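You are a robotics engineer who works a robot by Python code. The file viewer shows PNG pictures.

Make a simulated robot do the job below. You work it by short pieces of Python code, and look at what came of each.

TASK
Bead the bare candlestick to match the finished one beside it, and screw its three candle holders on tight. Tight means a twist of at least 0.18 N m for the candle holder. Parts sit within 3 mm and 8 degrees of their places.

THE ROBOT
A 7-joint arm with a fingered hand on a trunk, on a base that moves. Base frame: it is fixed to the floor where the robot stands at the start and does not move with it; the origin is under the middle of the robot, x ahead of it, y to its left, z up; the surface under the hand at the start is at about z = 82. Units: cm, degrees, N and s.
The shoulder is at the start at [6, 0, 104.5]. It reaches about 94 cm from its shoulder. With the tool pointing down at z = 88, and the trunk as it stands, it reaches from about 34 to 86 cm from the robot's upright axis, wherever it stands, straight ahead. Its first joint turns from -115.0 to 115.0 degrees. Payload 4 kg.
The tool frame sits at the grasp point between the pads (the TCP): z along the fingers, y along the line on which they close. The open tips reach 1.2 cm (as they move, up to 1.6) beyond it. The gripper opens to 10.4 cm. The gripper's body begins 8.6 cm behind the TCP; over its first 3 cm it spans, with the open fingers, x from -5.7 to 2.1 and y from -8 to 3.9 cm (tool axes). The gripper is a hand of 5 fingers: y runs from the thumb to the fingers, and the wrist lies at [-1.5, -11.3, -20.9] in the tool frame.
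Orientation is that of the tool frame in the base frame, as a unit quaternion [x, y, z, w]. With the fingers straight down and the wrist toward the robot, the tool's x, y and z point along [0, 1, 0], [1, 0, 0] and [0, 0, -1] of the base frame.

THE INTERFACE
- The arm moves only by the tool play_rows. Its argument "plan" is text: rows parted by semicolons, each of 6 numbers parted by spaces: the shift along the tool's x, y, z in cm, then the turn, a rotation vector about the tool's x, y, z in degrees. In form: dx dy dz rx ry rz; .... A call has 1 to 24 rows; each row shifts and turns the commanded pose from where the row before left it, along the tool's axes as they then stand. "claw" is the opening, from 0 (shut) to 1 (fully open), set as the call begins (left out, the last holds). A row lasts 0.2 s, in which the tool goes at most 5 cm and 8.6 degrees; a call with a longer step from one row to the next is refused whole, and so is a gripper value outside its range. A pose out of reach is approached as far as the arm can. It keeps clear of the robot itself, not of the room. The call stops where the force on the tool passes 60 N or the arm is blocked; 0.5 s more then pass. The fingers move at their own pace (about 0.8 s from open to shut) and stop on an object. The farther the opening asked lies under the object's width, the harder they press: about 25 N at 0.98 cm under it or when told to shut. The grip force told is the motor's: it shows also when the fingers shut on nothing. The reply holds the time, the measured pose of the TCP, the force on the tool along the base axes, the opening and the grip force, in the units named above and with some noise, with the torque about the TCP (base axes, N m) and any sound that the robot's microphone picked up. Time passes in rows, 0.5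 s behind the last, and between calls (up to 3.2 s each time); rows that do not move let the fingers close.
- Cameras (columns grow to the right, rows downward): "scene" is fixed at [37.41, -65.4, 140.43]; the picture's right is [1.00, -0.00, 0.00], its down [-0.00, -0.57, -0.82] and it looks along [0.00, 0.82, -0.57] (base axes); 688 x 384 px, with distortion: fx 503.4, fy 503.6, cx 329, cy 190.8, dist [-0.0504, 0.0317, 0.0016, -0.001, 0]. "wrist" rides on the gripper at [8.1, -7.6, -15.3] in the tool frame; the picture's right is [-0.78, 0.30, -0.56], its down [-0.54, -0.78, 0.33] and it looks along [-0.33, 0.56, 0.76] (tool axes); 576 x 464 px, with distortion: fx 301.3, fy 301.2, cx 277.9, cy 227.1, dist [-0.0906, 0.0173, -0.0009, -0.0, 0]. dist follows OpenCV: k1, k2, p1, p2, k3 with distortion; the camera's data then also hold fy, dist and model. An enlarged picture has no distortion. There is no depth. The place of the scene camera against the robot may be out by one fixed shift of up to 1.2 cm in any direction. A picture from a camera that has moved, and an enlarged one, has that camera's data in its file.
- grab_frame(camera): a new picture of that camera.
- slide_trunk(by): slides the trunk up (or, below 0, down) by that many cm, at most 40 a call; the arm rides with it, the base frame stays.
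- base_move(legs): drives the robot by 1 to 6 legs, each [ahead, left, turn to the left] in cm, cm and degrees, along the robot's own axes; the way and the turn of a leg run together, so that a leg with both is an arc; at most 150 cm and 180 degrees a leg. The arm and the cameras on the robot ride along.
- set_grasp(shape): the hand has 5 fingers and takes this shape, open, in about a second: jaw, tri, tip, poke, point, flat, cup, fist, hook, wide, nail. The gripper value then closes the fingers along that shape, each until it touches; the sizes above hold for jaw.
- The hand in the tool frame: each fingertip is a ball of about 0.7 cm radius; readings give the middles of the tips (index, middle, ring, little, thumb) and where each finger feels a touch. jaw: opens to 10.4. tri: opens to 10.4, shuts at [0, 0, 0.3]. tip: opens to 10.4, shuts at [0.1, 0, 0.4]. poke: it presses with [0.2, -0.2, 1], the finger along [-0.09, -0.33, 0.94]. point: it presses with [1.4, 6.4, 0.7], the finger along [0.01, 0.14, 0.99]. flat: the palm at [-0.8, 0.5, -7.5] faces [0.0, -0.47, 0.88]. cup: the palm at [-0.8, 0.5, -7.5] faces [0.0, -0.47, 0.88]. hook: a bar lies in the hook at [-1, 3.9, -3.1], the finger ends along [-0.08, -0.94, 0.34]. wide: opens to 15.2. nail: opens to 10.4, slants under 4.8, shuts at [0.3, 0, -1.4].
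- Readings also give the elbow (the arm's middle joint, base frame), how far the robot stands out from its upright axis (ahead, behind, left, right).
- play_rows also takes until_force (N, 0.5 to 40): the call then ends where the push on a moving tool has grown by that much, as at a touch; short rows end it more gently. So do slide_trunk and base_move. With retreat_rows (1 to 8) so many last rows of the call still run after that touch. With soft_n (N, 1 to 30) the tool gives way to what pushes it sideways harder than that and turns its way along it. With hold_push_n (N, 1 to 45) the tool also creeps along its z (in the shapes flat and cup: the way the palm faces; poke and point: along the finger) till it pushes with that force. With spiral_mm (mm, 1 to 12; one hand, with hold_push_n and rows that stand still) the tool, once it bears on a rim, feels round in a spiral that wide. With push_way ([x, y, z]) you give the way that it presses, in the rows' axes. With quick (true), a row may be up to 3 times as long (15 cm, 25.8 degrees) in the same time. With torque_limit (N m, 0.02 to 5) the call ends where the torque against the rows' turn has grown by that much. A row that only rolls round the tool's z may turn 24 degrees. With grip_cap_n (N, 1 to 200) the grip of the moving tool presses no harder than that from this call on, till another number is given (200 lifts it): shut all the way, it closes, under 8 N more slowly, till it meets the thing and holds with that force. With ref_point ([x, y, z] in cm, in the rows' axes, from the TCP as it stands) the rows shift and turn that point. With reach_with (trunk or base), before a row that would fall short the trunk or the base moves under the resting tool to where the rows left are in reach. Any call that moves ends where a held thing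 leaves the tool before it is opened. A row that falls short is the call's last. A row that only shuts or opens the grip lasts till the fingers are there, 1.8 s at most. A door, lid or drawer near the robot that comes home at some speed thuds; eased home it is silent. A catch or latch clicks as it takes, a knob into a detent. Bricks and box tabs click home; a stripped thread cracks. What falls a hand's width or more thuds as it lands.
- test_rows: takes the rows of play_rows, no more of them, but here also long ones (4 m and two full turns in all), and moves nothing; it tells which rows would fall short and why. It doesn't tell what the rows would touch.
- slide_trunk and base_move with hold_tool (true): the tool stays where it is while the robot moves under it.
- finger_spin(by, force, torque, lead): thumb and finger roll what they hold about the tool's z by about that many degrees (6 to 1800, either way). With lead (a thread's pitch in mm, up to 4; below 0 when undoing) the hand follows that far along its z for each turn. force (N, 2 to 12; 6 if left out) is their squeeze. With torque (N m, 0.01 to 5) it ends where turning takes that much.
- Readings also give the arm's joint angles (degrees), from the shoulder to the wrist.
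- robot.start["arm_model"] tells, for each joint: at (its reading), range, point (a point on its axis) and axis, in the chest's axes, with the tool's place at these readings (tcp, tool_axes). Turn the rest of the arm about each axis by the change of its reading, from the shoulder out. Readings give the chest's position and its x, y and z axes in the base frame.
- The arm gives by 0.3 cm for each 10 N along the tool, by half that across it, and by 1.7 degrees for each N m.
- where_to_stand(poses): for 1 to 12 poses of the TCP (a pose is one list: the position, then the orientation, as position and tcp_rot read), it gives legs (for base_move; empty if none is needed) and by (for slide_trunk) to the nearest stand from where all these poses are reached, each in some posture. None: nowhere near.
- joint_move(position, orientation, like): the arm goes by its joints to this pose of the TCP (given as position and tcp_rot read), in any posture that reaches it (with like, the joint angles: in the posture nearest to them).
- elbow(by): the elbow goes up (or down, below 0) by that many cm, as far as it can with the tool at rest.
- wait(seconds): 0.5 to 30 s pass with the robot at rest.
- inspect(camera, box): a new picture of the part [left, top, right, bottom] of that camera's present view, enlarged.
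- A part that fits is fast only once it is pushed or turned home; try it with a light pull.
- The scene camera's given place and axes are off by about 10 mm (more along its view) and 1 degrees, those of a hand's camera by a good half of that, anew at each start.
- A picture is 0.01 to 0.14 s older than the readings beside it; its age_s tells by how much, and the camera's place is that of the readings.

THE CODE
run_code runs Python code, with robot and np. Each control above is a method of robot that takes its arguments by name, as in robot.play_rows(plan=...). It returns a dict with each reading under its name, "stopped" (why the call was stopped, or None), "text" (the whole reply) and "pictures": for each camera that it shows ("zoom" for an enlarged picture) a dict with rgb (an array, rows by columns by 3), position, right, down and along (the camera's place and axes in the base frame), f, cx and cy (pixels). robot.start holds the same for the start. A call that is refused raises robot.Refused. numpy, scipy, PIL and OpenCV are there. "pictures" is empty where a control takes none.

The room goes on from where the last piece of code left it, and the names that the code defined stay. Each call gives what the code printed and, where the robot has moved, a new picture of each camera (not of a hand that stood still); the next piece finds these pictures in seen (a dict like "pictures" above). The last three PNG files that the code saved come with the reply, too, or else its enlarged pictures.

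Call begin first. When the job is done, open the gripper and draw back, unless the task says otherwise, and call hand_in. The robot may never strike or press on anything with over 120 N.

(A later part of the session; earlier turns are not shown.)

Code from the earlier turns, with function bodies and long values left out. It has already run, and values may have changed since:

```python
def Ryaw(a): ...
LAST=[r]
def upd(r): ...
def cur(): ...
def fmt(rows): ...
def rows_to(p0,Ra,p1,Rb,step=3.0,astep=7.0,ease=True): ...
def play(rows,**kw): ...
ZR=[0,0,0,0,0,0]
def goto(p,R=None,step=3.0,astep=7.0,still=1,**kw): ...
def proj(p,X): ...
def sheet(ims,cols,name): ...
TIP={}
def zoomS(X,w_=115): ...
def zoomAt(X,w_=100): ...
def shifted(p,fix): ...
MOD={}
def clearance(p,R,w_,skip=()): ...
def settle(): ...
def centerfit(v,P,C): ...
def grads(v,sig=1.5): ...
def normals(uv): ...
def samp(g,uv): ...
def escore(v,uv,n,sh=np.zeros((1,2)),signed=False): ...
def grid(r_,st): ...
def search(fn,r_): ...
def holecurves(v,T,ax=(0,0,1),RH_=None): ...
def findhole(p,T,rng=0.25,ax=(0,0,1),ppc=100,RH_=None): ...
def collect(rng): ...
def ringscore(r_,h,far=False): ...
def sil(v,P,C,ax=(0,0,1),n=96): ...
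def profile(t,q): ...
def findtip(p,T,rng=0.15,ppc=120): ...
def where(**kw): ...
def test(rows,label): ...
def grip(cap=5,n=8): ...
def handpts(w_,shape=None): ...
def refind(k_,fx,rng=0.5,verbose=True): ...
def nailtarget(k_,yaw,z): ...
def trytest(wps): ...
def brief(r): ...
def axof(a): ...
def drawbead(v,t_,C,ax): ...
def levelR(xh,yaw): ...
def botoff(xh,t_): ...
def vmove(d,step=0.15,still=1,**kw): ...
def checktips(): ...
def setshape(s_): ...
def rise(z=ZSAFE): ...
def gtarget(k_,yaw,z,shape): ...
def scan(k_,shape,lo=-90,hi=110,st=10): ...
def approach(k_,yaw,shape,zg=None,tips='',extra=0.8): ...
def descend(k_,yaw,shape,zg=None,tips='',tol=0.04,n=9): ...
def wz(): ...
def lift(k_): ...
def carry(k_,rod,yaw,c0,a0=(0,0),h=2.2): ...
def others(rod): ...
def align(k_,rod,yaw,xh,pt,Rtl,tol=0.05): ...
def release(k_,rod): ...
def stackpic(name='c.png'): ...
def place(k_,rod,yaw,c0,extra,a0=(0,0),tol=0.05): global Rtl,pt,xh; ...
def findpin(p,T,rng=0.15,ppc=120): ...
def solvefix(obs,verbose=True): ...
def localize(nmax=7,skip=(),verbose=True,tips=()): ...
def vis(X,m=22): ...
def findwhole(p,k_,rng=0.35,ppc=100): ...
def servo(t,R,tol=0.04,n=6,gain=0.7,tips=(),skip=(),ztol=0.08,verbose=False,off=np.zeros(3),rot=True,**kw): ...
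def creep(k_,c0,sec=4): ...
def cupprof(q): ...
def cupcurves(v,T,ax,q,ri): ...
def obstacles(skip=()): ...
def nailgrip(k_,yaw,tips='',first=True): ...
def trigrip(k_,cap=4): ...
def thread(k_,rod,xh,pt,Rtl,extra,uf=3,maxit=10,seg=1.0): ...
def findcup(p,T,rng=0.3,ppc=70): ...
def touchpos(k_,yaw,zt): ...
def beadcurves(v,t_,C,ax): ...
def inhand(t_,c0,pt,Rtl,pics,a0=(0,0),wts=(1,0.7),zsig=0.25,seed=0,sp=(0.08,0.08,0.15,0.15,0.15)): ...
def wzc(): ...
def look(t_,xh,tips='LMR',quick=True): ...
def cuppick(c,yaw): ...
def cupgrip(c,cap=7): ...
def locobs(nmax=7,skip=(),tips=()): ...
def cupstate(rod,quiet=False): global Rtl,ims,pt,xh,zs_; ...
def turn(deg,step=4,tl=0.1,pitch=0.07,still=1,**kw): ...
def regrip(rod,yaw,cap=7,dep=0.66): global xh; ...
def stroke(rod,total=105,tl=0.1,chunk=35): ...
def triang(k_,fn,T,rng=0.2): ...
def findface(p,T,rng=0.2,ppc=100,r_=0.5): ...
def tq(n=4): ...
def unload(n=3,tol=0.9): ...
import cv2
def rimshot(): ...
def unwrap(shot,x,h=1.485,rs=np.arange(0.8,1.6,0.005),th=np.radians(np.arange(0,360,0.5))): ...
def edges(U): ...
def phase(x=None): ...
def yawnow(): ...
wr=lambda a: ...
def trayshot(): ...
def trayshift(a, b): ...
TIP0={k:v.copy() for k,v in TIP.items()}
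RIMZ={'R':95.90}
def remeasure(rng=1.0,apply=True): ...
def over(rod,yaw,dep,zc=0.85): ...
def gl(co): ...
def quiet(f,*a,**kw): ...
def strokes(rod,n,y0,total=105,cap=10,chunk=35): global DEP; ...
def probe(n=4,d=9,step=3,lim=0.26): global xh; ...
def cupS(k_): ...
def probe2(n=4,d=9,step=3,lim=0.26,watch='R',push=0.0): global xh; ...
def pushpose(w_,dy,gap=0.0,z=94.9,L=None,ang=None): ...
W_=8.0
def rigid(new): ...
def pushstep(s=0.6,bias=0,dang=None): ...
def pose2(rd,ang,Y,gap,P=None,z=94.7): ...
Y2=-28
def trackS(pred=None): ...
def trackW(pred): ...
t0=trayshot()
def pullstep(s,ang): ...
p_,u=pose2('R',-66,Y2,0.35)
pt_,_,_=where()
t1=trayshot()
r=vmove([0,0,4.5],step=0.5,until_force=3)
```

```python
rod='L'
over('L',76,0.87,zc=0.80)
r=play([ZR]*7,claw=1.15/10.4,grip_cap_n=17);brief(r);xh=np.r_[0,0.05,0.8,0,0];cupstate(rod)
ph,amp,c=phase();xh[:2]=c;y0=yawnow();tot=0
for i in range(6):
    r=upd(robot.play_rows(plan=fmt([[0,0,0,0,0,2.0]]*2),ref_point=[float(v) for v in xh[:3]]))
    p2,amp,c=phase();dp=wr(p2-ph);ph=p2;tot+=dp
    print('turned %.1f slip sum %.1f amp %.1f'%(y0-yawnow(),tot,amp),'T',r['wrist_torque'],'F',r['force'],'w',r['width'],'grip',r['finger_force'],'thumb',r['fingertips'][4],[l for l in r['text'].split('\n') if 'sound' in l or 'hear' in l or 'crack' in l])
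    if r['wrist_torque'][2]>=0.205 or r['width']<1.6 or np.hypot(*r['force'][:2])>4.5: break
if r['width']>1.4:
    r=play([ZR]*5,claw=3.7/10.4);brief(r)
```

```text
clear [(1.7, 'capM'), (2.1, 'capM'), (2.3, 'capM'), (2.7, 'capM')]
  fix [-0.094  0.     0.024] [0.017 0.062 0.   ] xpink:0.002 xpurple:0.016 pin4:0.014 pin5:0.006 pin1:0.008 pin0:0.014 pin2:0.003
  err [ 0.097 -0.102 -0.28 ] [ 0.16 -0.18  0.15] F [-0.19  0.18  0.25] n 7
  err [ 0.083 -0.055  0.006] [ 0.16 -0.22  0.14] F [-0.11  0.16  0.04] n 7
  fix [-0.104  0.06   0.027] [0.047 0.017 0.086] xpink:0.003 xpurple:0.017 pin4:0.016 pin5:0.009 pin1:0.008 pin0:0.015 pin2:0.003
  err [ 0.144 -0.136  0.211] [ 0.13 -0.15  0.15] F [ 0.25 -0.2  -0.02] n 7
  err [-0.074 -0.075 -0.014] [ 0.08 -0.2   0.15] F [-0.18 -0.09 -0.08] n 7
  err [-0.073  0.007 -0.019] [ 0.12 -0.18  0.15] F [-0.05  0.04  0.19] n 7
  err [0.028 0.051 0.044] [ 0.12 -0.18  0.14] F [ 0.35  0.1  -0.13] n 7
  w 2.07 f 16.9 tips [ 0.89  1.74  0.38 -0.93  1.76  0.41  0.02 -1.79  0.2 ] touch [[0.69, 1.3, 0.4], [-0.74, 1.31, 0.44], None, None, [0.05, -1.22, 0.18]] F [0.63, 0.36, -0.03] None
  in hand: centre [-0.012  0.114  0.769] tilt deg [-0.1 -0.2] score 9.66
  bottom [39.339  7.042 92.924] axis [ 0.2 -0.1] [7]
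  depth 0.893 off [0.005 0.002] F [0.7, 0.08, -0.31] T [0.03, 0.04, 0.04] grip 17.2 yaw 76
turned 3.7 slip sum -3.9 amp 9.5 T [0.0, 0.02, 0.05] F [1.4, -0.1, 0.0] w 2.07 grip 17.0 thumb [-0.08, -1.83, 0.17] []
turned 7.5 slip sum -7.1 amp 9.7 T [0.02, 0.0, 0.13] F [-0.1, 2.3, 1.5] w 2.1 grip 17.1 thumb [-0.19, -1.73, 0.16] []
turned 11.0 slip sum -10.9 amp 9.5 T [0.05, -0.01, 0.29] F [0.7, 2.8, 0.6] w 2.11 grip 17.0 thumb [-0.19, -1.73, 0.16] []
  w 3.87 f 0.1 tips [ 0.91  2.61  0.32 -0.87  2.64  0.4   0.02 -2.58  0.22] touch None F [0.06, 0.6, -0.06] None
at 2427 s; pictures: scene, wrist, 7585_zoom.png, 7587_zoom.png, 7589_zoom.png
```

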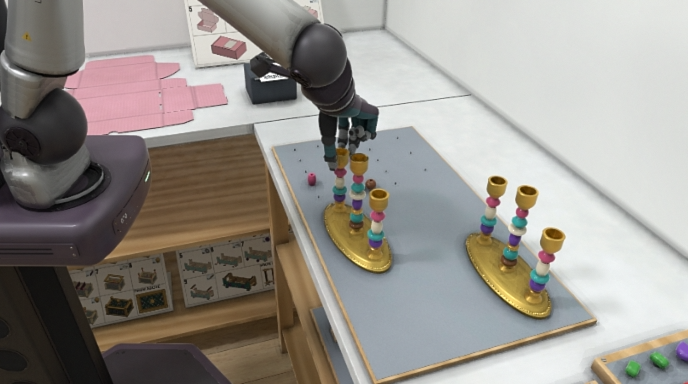

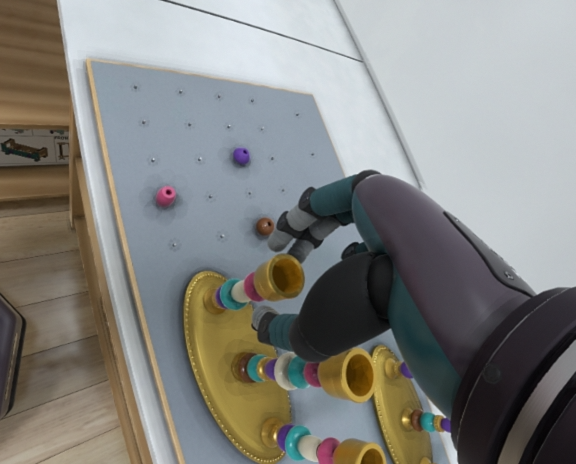

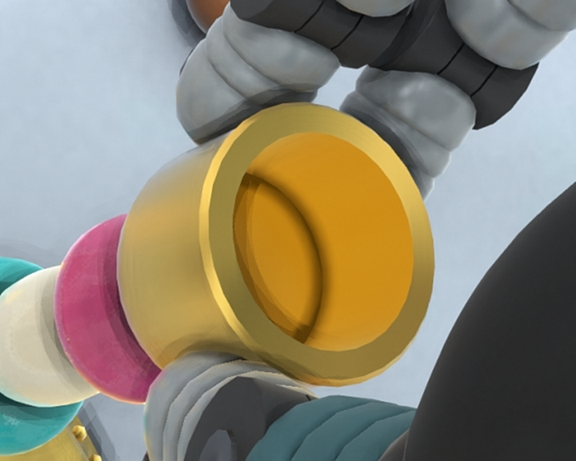

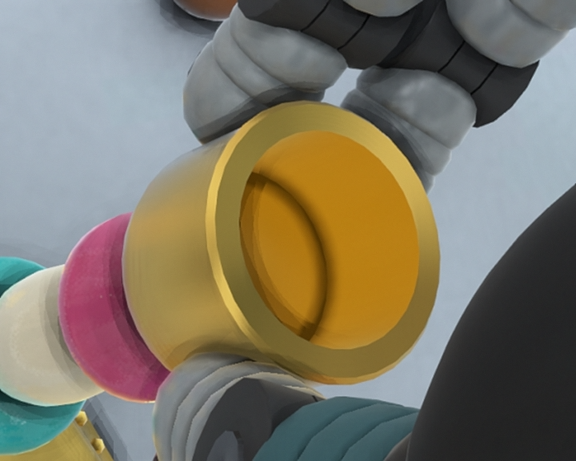

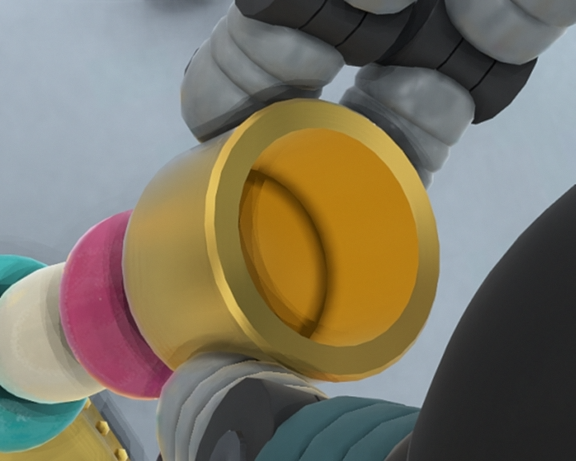

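```python
r=vmove([0,0,4],step=0.5,until_force=3);brief(r)
if not r['stopped']:
    rise(106);goto([43.8,0,106],58,step=2,astep=6)
    remeasure(0.4)
    r=goto([36,-2,114],20,step=2.5,astep=5,still=2);r=play([ZR]*5,claw=1.0,grip_cap_n=200);brief(r);print(r['position'],r['joint angles'])
    a=zoomS(np.array([42,1,90.5]),260)['rgb'];b=zoomS(np.array([64.9,-8,90.5]),290)['rgb']
    sheet([a,b],2,'a.png')
    ims_=[]
    for P_ in (TIP['L'],MOD['L'],TIP['M'],MOD['M'],TIP['R'],MOD['R']):
        z0=91.0 if abs(P_[2]-96.34)>0.1 and P_[2]<98 else 92.2
        z=zoomS(np.r_[P_[:2],z0],150);im=z['rgb'];u_=int(proj(z,np.r_[P_[:2],z0])[0]);ims_.append(cv2.resize(im[:,u_-55:u_+55],None,fx=2,fy=2))
    sheet(ims_,6,'b.png')
```

```text
w 3.87 f 0.1 tips [ 0.91  2.61  0.32 -0.87  2.64  0.4   0.02 -2.58  0.22] touch None F [-0.3, 0.1, 0.3] None
  fix [-0.041  0.072  0.163] [-0.032 -0.092 -0.032] xpink:0.009 xbrown:0.007 xpurple:0.005 mR:0.002 pin4:0.011 pin5:0.009 pin1:0.010
   L [39.342  7.037 95.91 ] moved [ 0.008 -0.003] total [-2.252  0.614] 4.9 1.7
   M [41.993  0.984 98.39 ] moved [ 0.008 -0.004] total [-1.53   0.881] 3.99 1.51
   R [44.641 -5.073 95.9  ] moved [ 0.003 -0.006] total [-0.813  1.146] 4.37 1.54
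   rot 6.66 resid [-0.001  0.     0.002  0.    -0.001 -0.   ]
  w 10.2 f 0.0 tips [ 0.82  5.85  0.34 -0.83  5.77  0.34  0.   -5.95  0.18] touch None F [-0.04, 0.01, -0.12] None
[36.04, -1.98, 113.89] [5.9, -6.8, -7.3, 104.3, 23.4, 52.7, -42.7]
at 2436 s; pictures: scene, wrist, a.png, b.png
```

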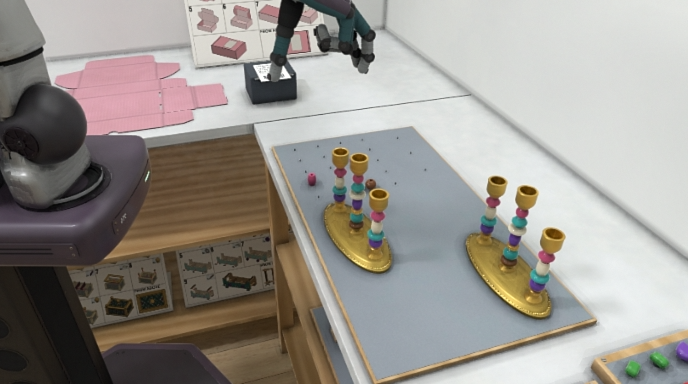

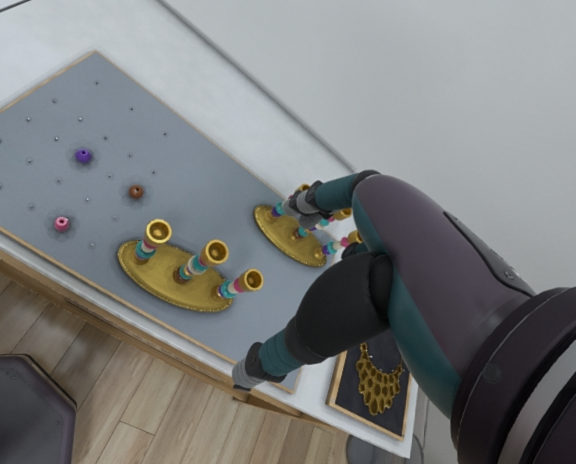

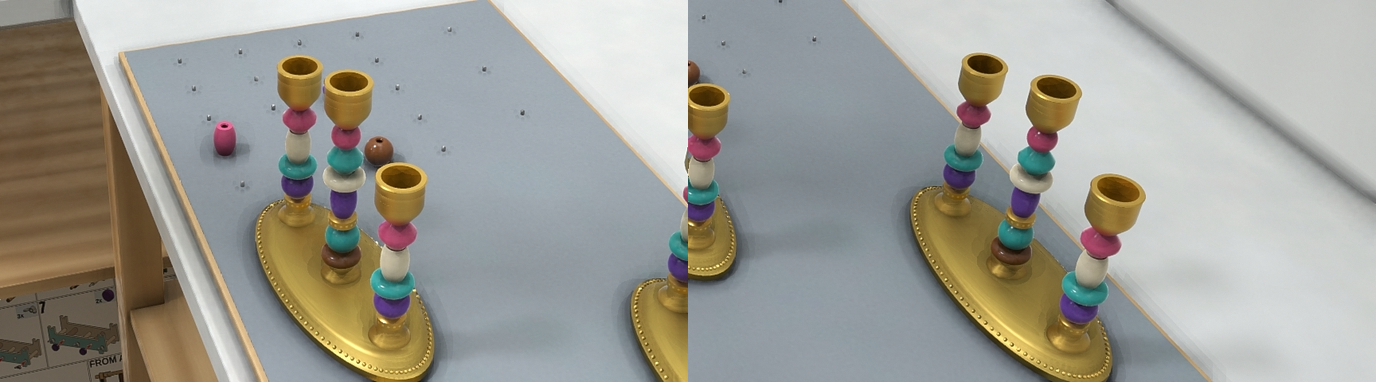

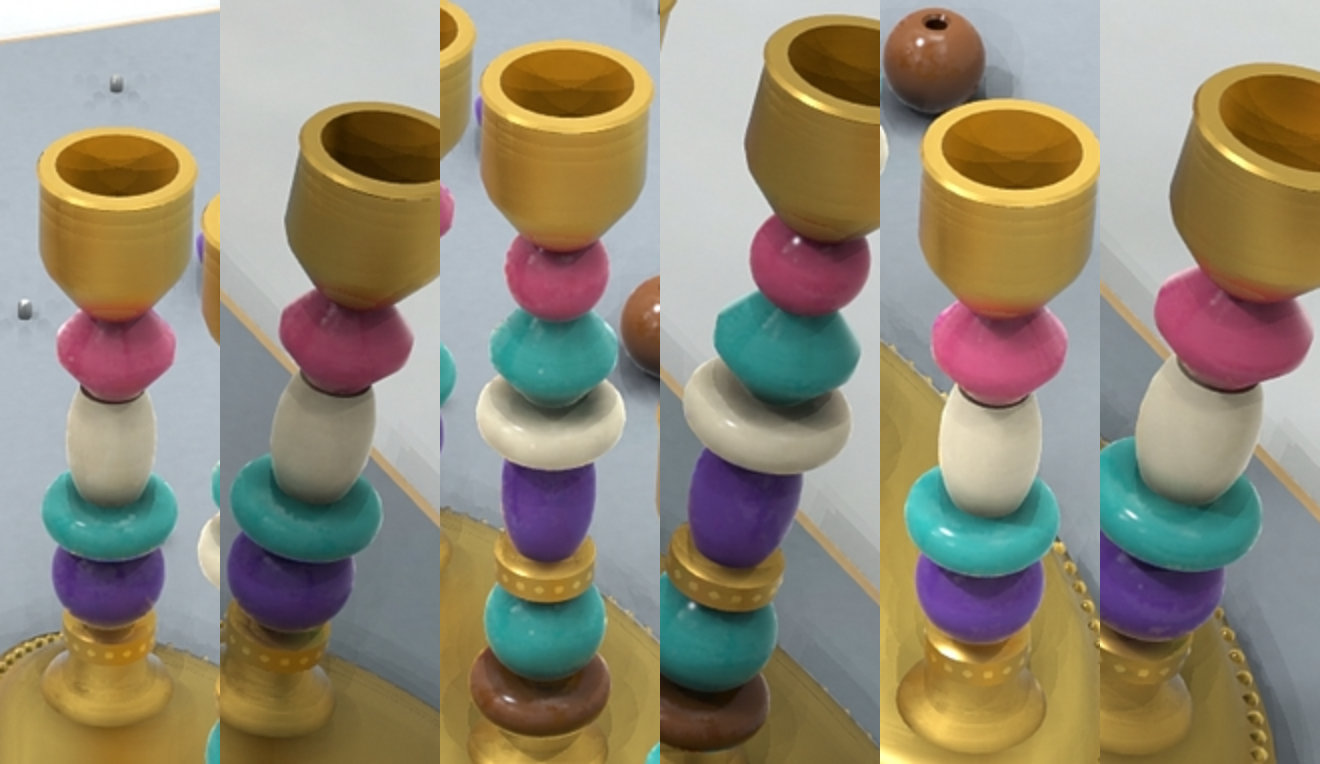

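Request:
hand_in()

```text
Handed in.
```

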